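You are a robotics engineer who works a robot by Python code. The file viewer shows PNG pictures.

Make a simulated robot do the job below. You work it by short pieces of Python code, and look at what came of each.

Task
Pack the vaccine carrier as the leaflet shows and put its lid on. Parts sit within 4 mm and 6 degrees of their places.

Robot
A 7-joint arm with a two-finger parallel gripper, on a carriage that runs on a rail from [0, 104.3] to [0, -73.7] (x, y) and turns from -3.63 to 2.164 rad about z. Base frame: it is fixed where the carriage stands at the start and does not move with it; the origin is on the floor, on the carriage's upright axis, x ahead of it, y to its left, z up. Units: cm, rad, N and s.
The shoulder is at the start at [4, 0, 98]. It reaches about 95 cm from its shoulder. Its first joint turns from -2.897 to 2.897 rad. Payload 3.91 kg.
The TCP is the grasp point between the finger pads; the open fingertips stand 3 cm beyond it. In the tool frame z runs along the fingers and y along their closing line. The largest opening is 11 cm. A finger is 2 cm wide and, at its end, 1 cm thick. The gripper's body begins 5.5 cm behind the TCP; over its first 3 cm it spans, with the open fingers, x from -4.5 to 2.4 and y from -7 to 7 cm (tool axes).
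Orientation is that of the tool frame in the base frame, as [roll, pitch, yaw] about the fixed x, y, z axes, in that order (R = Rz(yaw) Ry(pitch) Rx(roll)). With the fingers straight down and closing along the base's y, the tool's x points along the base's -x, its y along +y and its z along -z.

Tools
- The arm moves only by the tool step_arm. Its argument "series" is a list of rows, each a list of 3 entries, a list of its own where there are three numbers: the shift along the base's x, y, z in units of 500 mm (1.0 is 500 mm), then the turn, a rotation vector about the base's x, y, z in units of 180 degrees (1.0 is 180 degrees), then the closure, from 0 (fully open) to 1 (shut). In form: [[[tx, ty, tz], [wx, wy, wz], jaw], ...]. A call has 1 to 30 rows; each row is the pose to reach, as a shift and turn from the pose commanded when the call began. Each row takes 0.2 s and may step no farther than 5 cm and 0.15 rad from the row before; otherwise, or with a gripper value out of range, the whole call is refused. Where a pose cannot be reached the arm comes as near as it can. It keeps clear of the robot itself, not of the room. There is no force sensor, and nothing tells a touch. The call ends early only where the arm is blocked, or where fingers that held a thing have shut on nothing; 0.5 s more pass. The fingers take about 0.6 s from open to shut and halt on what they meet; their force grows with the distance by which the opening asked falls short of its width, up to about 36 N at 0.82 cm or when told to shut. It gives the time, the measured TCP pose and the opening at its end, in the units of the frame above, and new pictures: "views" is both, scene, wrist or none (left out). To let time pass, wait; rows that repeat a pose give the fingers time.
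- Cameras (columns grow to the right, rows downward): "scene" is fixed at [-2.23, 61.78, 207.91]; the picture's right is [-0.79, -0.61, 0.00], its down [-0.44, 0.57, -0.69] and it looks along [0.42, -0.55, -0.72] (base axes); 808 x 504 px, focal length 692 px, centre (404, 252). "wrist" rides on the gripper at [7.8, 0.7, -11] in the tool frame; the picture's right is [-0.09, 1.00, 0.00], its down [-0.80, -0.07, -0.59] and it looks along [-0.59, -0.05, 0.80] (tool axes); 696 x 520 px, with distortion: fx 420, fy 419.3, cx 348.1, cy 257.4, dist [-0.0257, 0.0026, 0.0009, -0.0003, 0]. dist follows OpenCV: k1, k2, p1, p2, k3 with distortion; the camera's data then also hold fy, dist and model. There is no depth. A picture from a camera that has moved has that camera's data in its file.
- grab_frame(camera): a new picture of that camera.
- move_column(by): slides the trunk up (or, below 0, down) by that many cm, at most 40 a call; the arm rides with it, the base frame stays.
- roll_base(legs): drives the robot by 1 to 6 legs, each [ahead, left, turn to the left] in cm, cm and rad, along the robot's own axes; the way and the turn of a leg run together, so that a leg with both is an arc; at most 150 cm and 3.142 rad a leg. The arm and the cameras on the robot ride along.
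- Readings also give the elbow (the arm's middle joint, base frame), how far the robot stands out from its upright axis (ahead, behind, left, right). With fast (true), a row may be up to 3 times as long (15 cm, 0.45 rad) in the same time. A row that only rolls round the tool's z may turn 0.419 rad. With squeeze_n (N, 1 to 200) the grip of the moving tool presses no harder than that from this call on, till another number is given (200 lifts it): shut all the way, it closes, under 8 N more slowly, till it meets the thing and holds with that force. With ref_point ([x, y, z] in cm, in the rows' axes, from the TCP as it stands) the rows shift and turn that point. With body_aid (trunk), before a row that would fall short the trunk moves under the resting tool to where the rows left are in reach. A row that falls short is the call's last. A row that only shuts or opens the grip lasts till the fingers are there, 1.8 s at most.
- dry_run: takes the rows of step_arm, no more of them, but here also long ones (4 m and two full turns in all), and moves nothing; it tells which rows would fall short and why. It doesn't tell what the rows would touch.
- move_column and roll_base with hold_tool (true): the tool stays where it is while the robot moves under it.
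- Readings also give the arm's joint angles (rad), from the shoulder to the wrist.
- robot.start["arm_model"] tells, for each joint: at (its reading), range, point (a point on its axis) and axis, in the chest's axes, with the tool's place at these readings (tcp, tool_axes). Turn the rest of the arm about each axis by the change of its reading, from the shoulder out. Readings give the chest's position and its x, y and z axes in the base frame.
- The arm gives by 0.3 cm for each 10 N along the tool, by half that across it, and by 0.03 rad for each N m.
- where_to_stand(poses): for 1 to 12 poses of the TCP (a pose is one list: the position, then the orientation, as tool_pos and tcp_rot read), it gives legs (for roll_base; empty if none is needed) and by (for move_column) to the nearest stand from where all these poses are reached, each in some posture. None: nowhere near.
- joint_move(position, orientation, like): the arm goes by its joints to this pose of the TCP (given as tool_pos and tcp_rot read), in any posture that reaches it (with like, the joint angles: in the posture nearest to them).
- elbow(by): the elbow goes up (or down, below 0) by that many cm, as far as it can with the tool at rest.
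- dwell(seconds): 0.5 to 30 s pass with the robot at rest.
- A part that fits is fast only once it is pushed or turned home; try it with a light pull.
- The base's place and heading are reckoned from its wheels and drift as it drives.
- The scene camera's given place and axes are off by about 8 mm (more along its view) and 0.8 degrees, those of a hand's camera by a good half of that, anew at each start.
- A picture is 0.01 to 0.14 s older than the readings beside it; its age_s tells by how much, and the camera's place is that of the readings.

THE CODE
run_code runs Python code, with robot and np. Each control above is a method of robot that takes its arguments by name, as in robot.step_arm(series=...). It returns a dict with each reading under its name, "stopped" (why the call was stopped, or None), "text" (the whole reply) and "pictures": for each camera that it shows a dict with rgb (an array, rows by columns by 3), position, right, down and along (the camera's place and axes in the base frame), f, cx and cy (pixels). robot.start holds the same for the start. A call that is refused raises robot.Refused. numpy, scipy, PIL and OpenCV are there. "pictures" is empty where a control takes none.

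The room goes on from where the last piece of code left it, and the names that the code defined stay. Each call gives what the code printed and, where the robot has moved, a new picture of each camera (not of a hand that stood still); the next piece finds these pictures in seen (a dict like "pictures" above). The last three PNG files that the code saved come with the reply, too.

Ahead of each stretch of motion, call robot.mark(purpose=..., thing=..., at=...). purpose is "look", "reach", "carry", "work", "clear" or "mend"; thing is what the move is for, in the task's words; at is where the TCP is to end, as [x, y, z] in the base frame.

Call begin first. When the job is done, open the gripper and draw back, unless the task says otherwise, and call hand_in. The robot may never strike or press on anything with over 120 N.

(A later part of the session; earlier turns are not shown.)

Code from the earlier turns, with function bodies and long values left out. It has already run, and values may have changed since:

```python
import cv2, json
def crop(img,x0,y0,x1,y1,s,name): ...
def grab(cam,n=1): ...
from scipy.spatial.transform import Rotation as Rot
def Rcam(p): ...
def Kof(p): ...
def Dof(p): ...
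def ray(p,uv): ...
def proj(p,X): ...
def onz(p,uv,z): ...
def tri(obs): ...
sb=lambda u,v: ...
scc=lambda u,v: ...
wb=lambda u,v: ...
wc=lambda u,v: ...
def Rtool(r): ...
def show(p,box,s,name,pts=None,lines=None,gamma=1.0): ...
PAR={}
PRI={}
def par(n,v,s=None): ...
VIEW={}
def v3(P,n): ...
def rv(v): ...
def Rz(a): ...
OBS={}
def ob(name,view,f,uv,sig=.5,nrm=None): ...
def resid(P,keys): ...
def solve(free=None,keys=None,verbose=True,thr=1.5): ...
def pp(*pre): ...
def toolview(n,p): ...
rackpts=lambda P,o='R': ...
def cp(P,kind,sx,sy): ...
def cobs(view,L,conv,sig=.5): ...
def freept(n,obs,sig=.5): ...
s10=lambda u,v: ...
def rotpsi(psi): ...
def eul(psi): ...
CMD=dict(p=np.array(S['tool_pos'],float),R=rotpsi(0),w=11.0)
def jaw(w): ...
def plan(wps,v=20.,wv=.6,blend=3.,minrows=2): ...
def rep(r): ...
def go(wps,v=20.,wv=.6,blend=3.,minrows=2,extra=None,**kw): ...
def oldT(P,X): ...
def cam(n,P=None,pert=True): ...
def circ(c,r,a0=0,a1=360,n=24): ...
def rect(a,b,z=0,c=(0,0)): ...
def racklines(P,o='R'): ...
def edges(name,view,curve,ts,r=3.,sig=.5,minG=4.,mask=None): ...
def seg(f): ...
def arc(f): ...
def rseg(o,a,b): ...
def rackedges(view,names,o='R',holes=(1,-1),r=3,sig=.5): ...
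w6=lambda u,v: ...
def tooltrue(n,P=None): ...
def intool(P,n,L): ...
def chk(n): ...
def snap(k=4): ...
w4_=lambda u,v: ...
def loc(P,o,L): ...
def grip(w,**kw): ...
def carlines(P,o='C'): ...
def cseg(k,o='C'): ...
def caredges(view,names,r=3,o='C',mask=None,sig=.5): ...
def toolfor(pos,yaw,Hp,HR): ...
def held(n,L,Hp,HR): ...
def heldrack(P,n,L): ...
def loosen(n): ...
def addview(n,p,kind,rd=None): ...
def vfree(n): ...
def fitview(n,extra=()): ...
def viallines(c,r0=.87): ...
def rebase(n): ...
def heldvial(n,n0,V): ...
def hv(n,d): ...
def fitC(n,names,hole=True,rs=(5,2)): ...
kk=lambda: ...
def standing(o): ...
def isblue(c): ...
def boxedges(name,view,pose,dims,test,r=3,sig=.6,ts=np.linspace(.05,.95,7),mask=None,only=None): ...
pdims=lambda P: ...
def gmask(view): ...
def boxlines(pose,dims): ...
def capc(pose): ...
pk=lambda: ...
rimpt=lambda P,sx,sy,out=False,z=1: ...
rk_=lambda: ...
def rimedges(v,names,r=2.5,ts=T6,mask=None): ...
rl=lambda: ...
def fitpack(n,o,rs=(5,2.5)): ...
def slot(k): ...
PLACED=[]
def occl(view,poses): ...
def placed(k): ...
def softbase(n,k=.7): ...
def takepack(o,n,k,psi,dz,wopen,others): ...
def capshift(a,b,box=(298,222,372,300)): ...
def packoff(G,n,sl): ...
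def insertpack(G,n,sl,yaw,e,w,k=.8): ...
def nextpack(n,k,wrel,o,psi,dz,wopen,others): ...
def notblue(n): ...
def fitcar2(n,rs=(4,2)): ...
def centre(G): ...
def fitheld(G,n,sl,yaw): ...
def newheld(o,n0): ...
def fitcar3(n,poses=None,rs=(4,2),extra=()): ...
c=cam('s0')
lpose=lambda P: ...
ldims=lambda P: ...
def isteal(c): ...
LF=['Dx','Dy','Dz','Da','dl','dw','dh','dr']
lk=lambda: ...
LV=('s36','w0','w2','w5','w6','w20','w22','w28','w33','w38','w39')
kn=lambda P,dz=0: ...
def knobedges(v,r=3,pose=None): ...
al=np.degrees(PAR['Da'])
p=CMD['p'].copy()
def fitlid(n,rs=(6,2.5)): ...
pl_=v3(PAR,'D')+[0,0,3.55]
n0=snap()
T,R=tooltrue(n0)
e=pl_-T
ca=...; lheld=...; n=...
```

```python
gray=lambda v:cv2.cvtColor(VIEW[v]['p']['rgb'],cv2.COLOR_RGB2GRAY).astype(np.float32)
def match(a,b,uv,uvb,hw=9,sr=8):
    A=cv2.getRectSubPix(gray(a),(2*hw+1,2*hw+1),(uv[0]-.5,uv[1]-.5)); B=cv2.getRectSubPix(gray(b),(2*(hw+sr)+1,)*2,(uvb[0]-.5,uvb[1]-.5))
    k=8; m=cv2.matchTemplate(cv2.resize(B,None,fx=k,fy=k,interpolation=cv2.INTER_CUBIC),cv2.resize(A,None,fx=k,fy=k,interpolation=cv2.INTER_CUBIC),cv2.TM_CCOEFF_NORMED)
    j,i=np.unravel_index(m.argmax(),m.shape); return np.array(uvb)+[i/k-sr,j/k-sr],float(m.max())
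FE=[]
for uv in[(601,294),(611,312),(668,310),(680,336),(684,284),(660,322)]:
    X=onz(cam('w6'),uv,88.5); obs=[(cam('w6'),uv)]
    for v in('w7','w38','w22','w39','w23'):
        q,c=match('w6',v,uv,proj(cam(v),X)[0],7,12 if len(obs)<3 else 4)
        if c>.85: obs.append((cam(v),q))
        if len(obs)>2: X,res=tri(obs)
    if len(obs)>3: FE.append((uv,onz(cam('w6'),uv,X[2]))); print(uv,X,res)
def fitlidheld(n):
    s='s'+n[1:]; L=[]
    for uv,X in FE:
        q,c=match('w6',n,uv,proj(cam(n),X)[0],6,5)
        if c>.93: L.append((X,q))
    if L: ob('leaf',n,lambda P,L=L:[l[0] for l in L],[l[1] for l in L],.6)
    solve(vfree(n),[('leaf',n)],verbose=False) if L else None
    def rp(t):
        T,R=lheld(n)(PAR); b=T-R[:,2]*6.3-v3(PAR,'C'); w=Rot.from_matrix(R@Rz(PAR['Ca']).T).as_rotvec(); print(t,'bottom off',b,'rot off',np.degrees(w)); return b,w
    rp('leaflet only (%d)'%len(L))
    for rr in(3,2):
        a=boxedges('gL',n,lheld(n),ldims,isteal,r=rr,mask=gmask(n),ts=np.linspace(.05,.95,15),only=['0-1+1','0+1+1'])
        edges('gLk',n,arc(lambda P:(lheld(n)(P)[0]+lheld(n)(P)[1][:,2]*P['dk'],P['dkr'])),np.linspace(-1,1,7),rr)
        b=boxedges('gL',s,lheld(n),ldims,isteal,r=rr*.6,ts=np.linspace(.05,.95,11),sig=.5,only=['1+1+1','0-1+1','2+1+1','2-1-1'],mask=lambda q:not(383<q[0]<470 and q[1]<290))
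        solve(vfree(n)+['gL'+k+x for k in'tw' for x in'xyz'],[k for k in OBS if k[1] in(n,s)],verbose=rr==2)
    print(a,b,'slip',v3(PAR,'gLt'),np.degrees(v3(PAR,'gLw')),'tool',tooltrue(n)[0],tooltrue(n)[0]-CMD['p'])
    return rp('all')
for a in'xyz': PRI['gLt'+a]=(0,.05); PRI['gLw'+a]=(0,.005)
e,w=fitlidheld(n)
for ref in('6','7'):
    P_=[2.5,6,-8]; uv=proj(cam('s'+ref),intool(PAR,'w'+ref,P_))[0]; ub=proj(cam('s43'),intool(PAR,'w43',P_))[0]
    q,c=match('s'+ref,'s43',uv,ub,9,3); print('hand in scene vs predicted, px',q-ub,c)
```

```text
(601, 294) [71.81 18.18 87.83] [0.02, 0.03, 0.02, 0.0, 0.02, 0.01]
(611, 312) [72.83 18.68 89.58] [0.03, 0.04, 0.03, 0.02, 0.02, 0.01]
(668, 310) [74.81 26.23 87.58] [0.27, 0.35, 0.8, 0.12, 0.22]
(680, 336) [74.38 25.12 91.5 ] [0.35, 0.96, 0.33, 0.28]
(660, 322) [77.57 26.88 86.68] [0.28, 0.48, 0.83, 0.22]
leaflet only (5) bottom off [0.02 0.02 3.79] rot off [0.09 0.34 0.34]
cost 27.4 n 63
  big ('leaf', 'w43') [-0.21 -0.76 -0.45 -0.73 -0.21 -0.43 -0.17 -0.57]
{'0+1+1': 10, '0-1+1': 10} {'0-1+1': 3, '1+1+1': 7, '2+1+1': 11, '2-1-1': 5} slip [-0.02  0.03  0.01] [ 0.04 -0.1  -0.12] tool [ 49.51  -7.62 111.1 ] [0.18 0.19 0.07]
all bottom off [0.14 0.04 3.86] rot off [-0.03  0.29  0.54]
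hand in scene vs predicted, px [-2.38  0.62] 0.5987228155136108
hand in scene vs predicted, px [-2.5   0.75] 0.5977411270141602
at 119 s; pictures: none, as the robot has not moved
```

```python
FE=FE[:2]
OBS.pop(('leaf',n))
for k in [k for k in OBS if k[0].startswith('gL')]: del OBS[k]
for k in ['gL'+k+x for k in'tw' for x in'xyz']: PAR[k]=0.
e,w=fitlidheld(n)
def handcheck(n,refs=('6','7')):
    s='s'+n[1:]
    for ref in refs:
        for P_ in([0,3,-13],[1,5,-11.5],[0,3,-17]):
            uv=proj(cam('s'+ref),intool(PAR,'w'+ref,P_))[0]; ub=proj(cam(s),intool(PAR,n,P_))[0]
            q,c=match('s'+ref,s,uv,ub,7,3); print('hand in scene vs predicted, px',q-ub,round(c,3))
handcheck(n)
print('px per cm',[proj(cam('s43'),CMD['p']+d)[0]-proj(cam('s43'),CMD['p'])[0] for d in np.eye(3)])
for k,r_ in resid(PAR,[k for k in OBS if k[1] in('w43','s43')]).items(): print(k,r_*OBS[k][3])
```

```text
leaflet only (2) bottom off [0.01 0.02 3.79] rot off [0.08 0.35 0.34]
cost 14.4 n 57
{'0+1+1': 10, '0-1+1': 10} {'0-1+1': 3, '1+1+1': 7, '2+1+1': 11, '2-1-1': 5} slip [-0.02  0.03  0.01] [ 0.04 -0.09 -0.13] tool [ 49.52  -7.62 111.1 ] [0.19 0.19 0.08]
all bottom off [0.15 0.03 3.87] rot off [-0.03  0.3   0.52]
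hand in scene vs predicted, px [0.12 0.  ] 0.917
hand in scene vs predicted, px [-0.5  -0.25] 0.984
hand in scene vs predicted, px [ 0.   -0.38] 0.93
hand in scene vs predicted, px [-0.25  0.12] 0.938
hand in scene vs predicted, px [-0.5   0.12] 0.988
hand in scene vs predicted, px [ 0.   -0.12] 0.916
px per cm [array([-4.29, -2.46]), array([-3.24,  3.22]), array([ 0.08, -3.57])]
('leaf', 'w43') [-0.16 -0.9  -0.28 -0.9 ]
('gLk', 'w43') [ 1.79  0.09 -0.01 -0.31 -0.11  0.19  0.4 ]
('gL_0+1+1', 'w43') [-0.   -0.01 -0.01 -0.01 -0.01  0.08 -0.02 -0.02 -0.02 -0.03]
('gL_0-1+1', 'w43') [-0.28 -0.19 -0.09  0.   -0.    0.19  0.09  0.19  0.08  0.18]
('gL_0-1+1', 's43') [-0.4 -0.4 -0.4]
('gL_1+1+1', 's43') [-0.31 -0.31 -0.21 -0.41 -0.41 -0.31 -0.42]
('gL_2+1+1', 's43') [0.21 0.41 0.31 0.21 0.11 0.01 0.21 0.31 0.31 0.21 0.11]
('gL_2-1-1', 's43') [-0.3 -0.2 -0.5 -0.5 -0.4]
at 119 s; pictures: none, as the robot has not moved
```

```python
dR=rv(-np.radians([0.0,.25,.33])); arm=np.array([0,0,9.85])
Rn=dR@CMD['R']; pn=CMD['p']-arm+dR@arm+[-.05,-.01,-2.55]
go([(pn,Rn,0)],v=5); n=snap()
for k in [k for k in OBS if k[0].startswith('gL')]: del OBS[k]
e,w=fitlidheld(n); handcheck(n)
show(cam('s'+n[1:]),(330,250,510,430),6,'b.png')
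```

```text
t 120.0 stopped None pos [49.1, -7.56, 108.56] err [-0.14  0.26  0.09] rot err [ 0.03  0.37 -0.01] open 3.71 q [-0.073, 0.506, 0.623, 1.66, -0.325, 1.084, 0.782] base [0.38, -34.32, 0.006]
w44 cam-derived TCP [ 49.2   -7.71 108.55] minus reading [ 0.1  -0.15 -0.01] rot vs reading [-0.03  0.12 -0.11] euler [ 0.61 -0.    0.23]
leaflet only (2) bottom off [-0.15 -0.08  1.33] rot off [ 0.05  0.42 -0.01]
cost 9.6 n 57
{'0+1+1': 10, '0-1+1': 10} {'0-1+1': 3, '1+1+1': 7, '2+1+1': 11, '2-1-1': 5} slip [-0.01  0.03  0.01] [ 0.04 -0.07 -0.12] tool [ 49.33  -7.72 108.6 ] [0.09 0.1  0.13]
all bottom off [-0.08 -0.06  1.36] rot off [-0.    0.47  0.01]
hand in scene vs predicted, px [0.38 0.12] 0.941
hand in scene vs predicted, px [0.5  0.38] 0.985
hand in scene vs predicted, px [0.12 0.25] 0.956
hand in scene vs predicted, px [0.25 0.62] 0.926
hand in scene vs predicted, px [0.75 0.88] 0.983
hand in scene vs predicted, px [0.12 0.62] 0.946
at 120 s; pictures: scene, wrist, b.png
```

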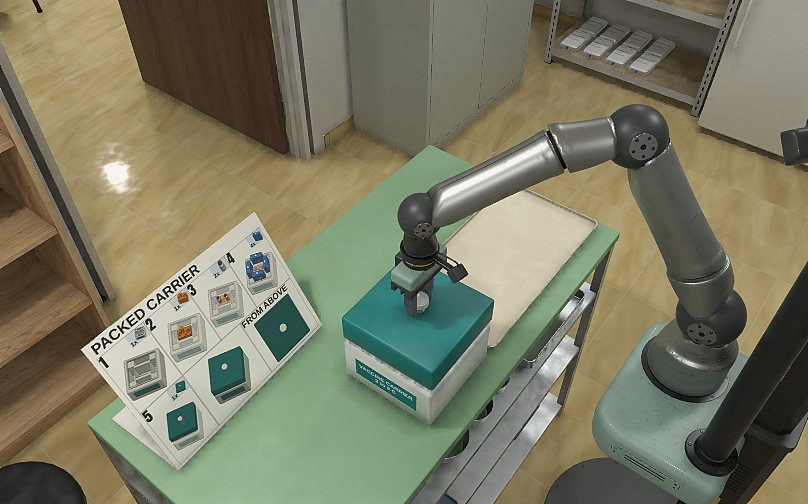

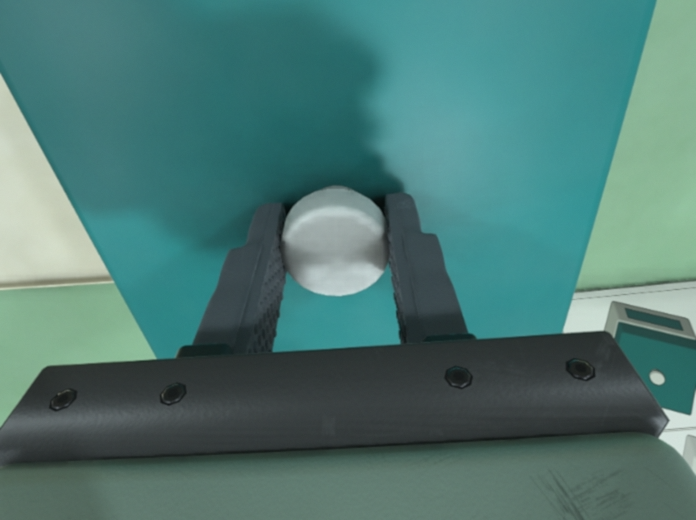

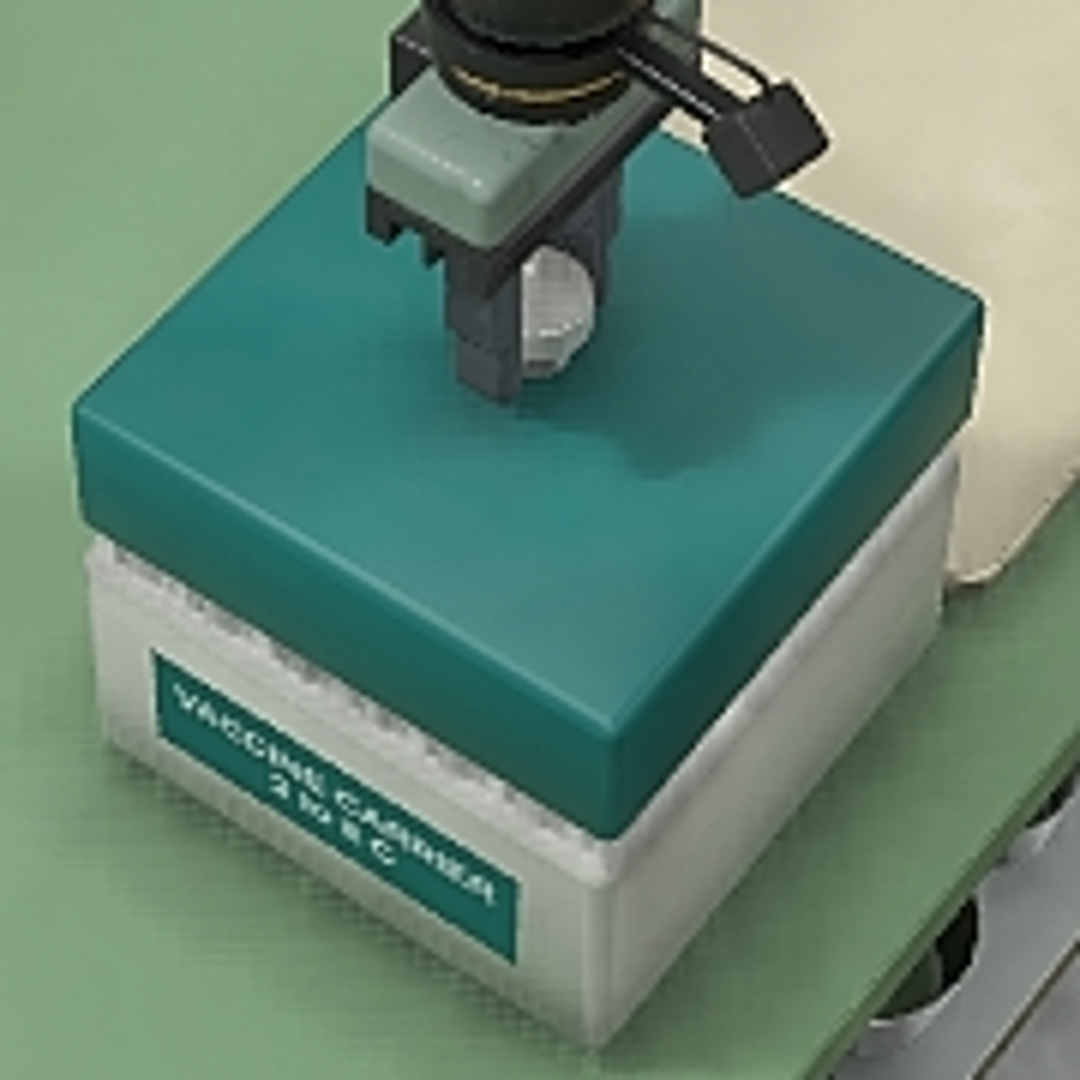

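```python
dR=rv(-np.radians([0.0,.25,0])); Rn=dR@CMD['R']; pn=CMD['p']-arm+dR@arm+[.11,.05,0]
go([(pn+[0,0,-.1],Rn,0),(pn+[0,0,-1.65],Rn,0)],v=2.2,blend=.1); n=snap()
for k in [k for k in OBS if k[0].startswith('gL')]: del OBS[k]
e,w=fitlidheld(n)
show(cam('s'+n[1:]),(330,250,510,430),6,'b.png')
```

```text
t 121.4 stopped None pos [49.43, -7.62, 107.12] err [0.13 0.15 0.3 ] rot err [-0.2  -0.08 -0.13] open 3.71 q [-0.084, 0.52, 0.609, 1.679, -0.342, 1.042, 0.796] base [0.38, -34.32, 0.006]
w45 cam-derived TCP [ 49.31  -7.71 107.28] minus reading [-0.12 -0.09  0.16] rot vs reading [0.19 0.   0.  ] euler [ 0.61 -0.01 -0.57]
leaflet only (2) bottom off [ 0.03 -0.11  0.  ] rot off [ 0.01 -0.31 -0.01]
cost 8.5 n 58
{'0+1+1': 10, '0-1+1': 10} {'0-1+1': 3, '1+1+1': 7, '2+1+1': 11, '2-1-1': 6} slip [-0.01  0.02  0.01] [ 0.05  0.25 -0.13] tool [ 49.35  -7.73 107.25] [0.04 0.04 0.43]
all bottom off [ 0.04 -0.08  0.01] rot off [-0.03  0.02 -0.  ]
at 121 s; pictures: scene, wrist, b.png
```

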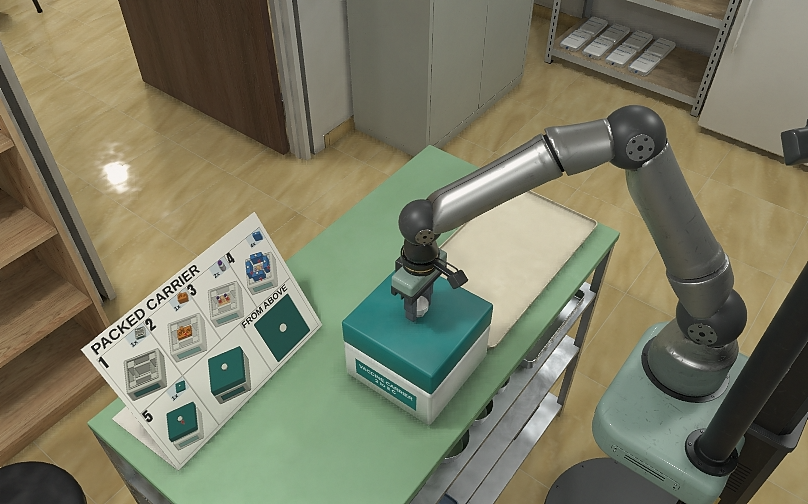

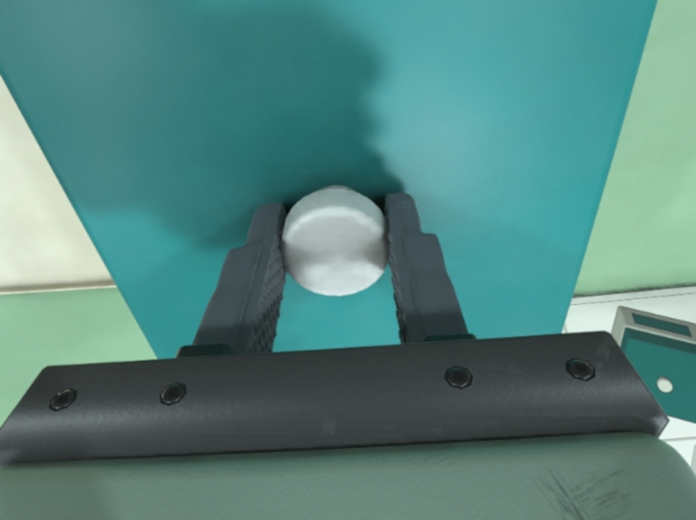

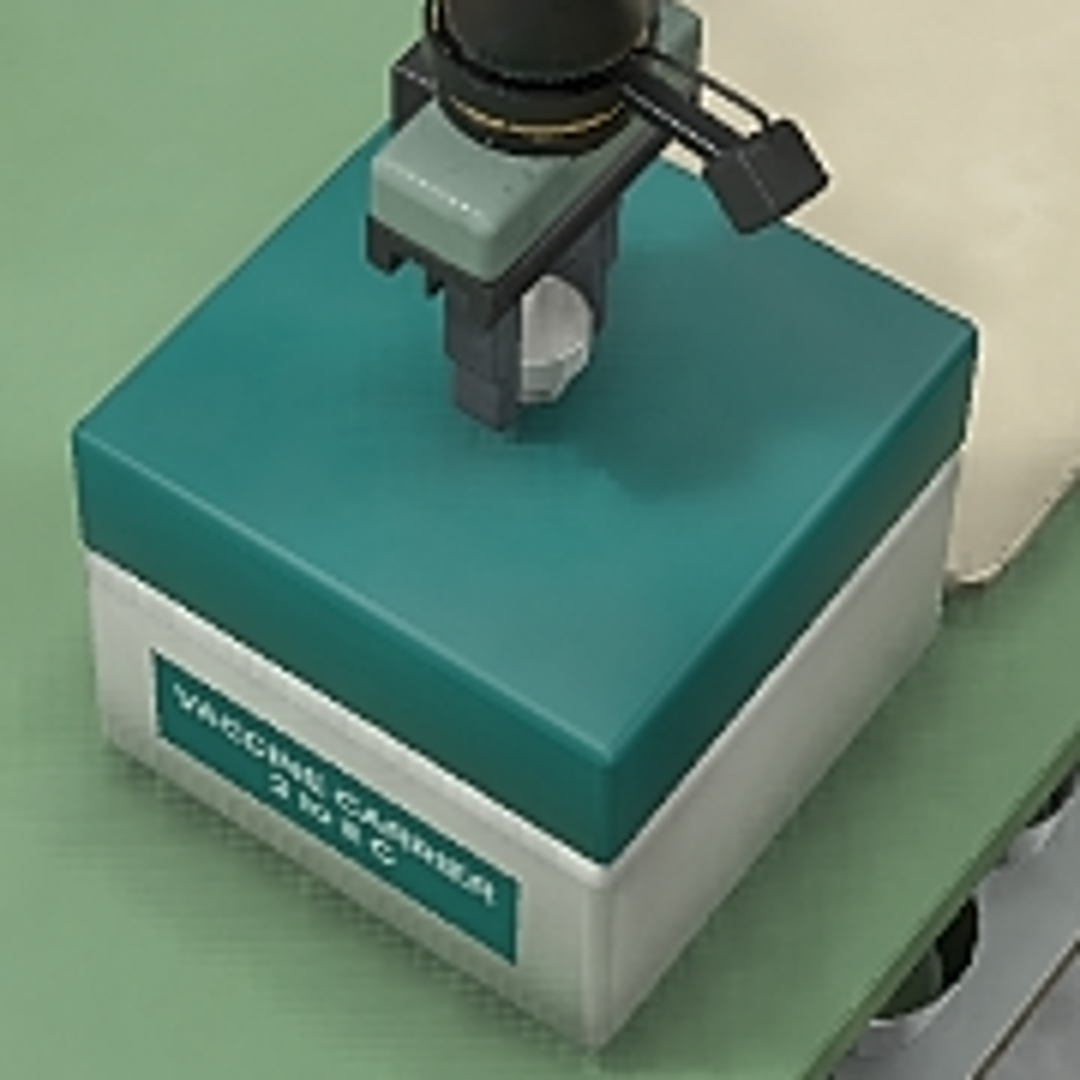

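```python
nseat=n; pseat=CMD['p'].copy()
robot.mark(purpose='work',thing='lid',at=tooltrue(n)[0].tolist())
go([(pseat+[0,0,-.95],CMD['R'],0)],v=2.5); n=snap()
for k in [k for k in OBS if k[0].startswith('gL')]: del OBS[k]
PRI['gLtz']=(0,.3)
e,w=fitlidheld(n)
for uv in[(343,321),(492,304),(431,393),(356,359),(416,410)]:
    q,c=match('s'+nseat[1:],'s'+n[1:],uv,uv,6,3); print(uv,q-uv,round(c,3))
```

```text
t 122.3 stopped None pos [49.43, -7.6, 107.12] err [0.13 0.17 1.25] rot err [-0.02 -0.47 -0.01] open 3.71 q [-0.087, 0.518, 0.606, 1.682, -0.347, 1.035, 0.798] base [0.38, -34.32, 0.006]
w46 cam-derived TCP [ 49.35  -7.51 107.1 ] minus reading [-0.08  0.09 -0.02] rot vs reading [-0.   -0.12 -0.07] euler [ 0.65 -0.03 -1.1 ]
leaflet only (2) bottom off [ 0.19  0.05 -0.15] rot off [-0.03 -0.56 -0.  ]
cost 14.7 n 59
  big ('gLk', 'w46') [ 1.92  0.02 -0.08 -0.38 -0.18  0.11  0.3 ]
{'0+1+1': 10, '0-1+1': 10} {'0-1+1': 3, '1+1+1': 7, '2+1+1': 11, '2-1-1': 7} slip [-0.01  0.02  0.01] [ 0.06  0.61 -0.12] tool [ 49.36  -7.67 107.21] [0.06 0.1  1.33]
all bottom off [ 0.11 -0.03 -0.02] rot off [-0.1  -0.17  0.  ]
(343, 321) [-0.25 -0.12] 0.995
(492, 304) [-0.25 -0.12] 0.997
(431, 393) [-0.25  0.  ] 0.996
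(356, 359) [0. 0.] 0.998
(416, 410) [0. 0.] 0.999
at 122 s; pictures: scene, wrist
```

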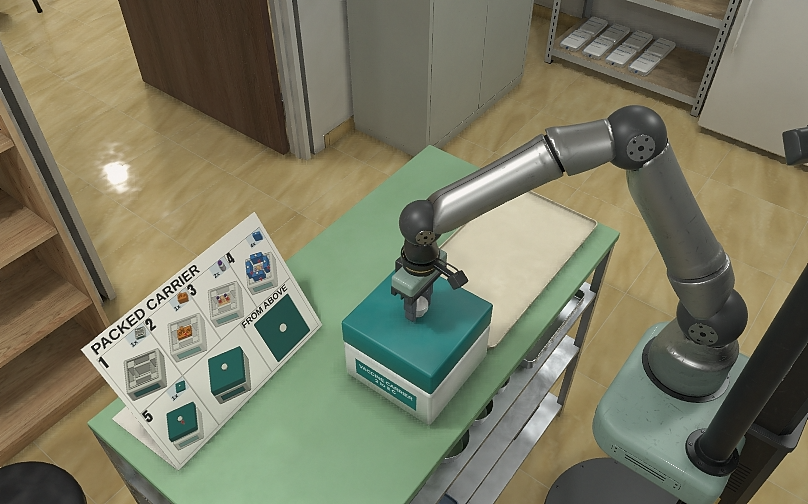

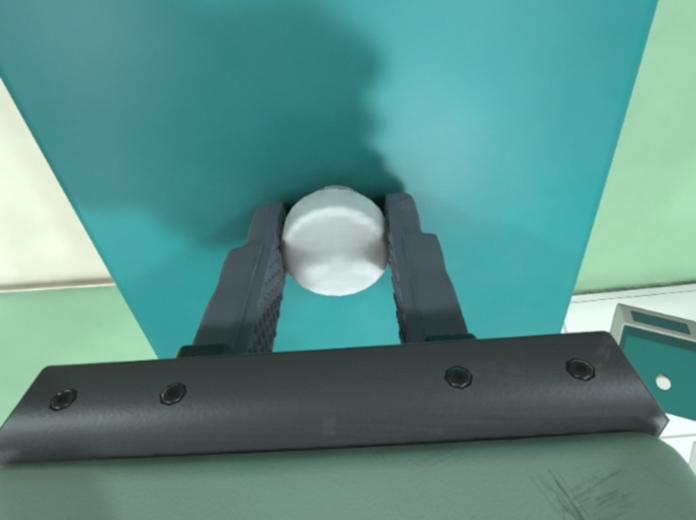

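```python
robot.mark(purpose='clear',thing='lid',at=[40,-10,120])
go([(CMD['p']+[0,0,1.2],CMD['R'],0)],v=4,extra=[6.0])
p=CMD['p'].copy()
go([(p+[0,0,7],ca,7),([40,-10,120],ca,11)],v=15,blend=3); n=snap()
for k,v in dict(Ex=PAR['Cx'],Ey=PAR['Cy'],Ez=PAR['Cz']+6.3,Ea=PAR['Ca'],Eu=0,Ev=0).items(): par(k,v,1.)
epose=lambda P:(v3(P,'E'),rv([P['Eu'],P['Ev'],0])@Rz(P['Ea']))
for rr in(4,2):
    for v in(n,'s'+n[1:]):
        print(boxedges('E',v,epose,ldims,isteal,r=rr*(.6 if v[0]=='s' else 1),mask=gmask(v),ts=np.linspace(.05,.95,11),only=['1+1+1','0-1+1','0+1+1','2+1+1','2-1-1','2-1+1']))
        d=v3(PAR,'E')-cam(v)['position']
        edges('E_k',v,arc(lambda P:(epose(P)[0]+epose(P)[1][:,2]*P['dk'],P['dkr'])),np.arctan2(d[1],d[0])+np.linspace(-1.4,1.4,9),rr*.7)
    solve(['Ex','Ey','Ez','Ea','Eu','Ev']+vfree(n),[k for k in OBS if k[0].startswith('E_')],thr=2.5)
print('lid seat off',v3(PAR,'E')-[0,0,6.3]-v3(PAR,'C'),'deg',np.degrees([PAR['Eu'],PAR['Ev'],PAR['Ea']-PAR['Ca']]))
for uv in[(356,359),(416,410),(255,212),(178,469),(596,223)]:
    q,c=match('s0','s'+n[1:],uv,uv,6,3); print('moved since start, px',uv,q-uv,round(c,3))
show(cam('s'+n[1:]),(330,250,510,430),6,'b.png')
```

```text
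t 123.8 stopped None pos [49.26, -7.62, 107.03] err [-0.04  0.15 -0.04] rot err [-0.03  0.1  -0.07] open 5.98 q [-0.084, 0.518, 0.606, 1.682, -0.339, 1.04, 0.792] base [0.38, -34.32, 0.006]
t 125.8 stopped None pos [39.8, -9.87, 120.22] err [-0.2   0.13  0.22] rot err [-0.21  0.23 -0.05] open 10.98 q [0.044, 0.147, 0.712, 1.772, -0.101, 1.264, 0.682] base [0.38, -34.32, 0.006]
w47 cam-derived TCP [ 39.9   -9.95 120.08] minus reading [ 0.1  -0.08 -0.14] rot vs reading [ 0.06 -0.05 -0.24] euler [ 0.77 -0.15  0.17]
{'0+1+1': 4, '0-1+1': 11, '2-1+1': 11, '2-1-1': 11}
{'0-1+1': 9, '1+1+1': 11, '2+1+1': 11, '2-1-1': 9}
cost 6.7 n 95
{'0+1+1': 4, '0-1+1': 11, '1+1+1': 8, '2-1+1': 11, '2-1-1': 11}
{'0-1+1': 9, '1+1+1': 11, '2+1+1': 11, '2-1-1': 6}
cost 6.7 n 100
lid seat off [ 0.05 -0.08 -0.04] deg [-0.03  0.08  0.03]
moved since start, px (356, 359) [0. 0.] 0.996
moved since start, px (416, 410) [0. 0.] 0.998
moved since start, px (255, 212) [0. 0.] 0.999
moved since start, px (178, 469) [-0.12  0.  ] 0.988
moved since start, px (596, 223) [0. 0.] 0.994
at 126 s; pictures: scene, wrist, b.png
```

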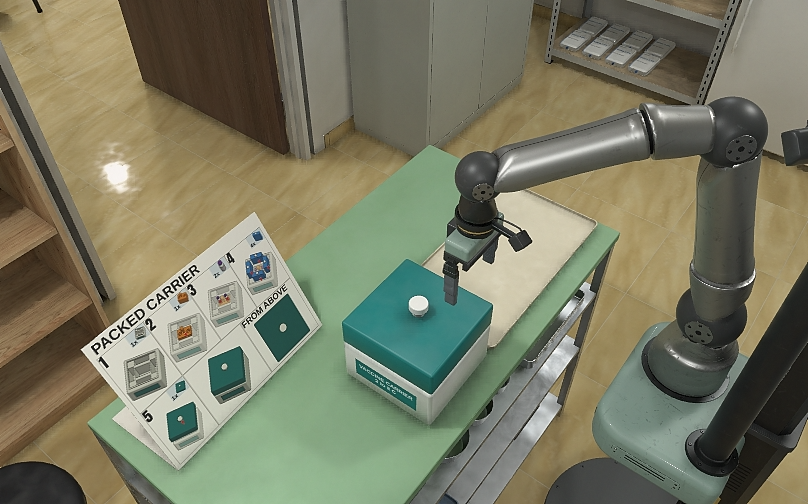

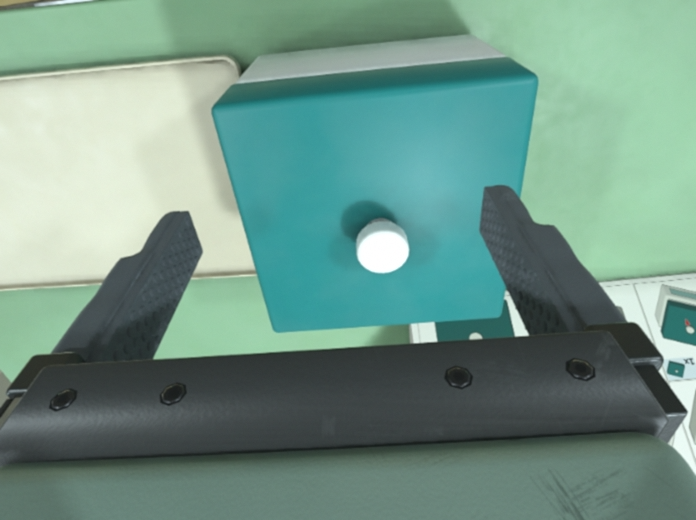

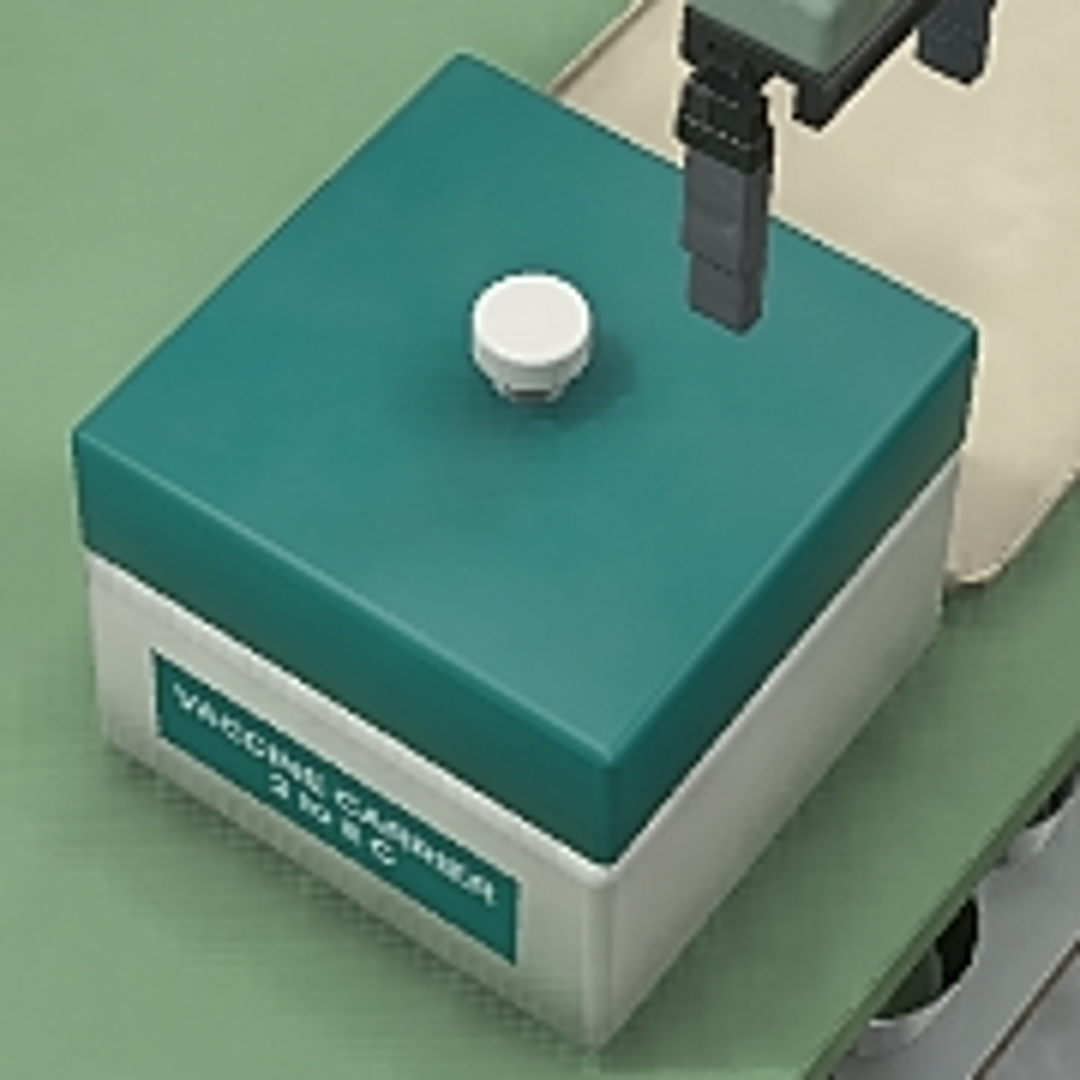

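Request:
hand_in()

```text
Handed in.
```

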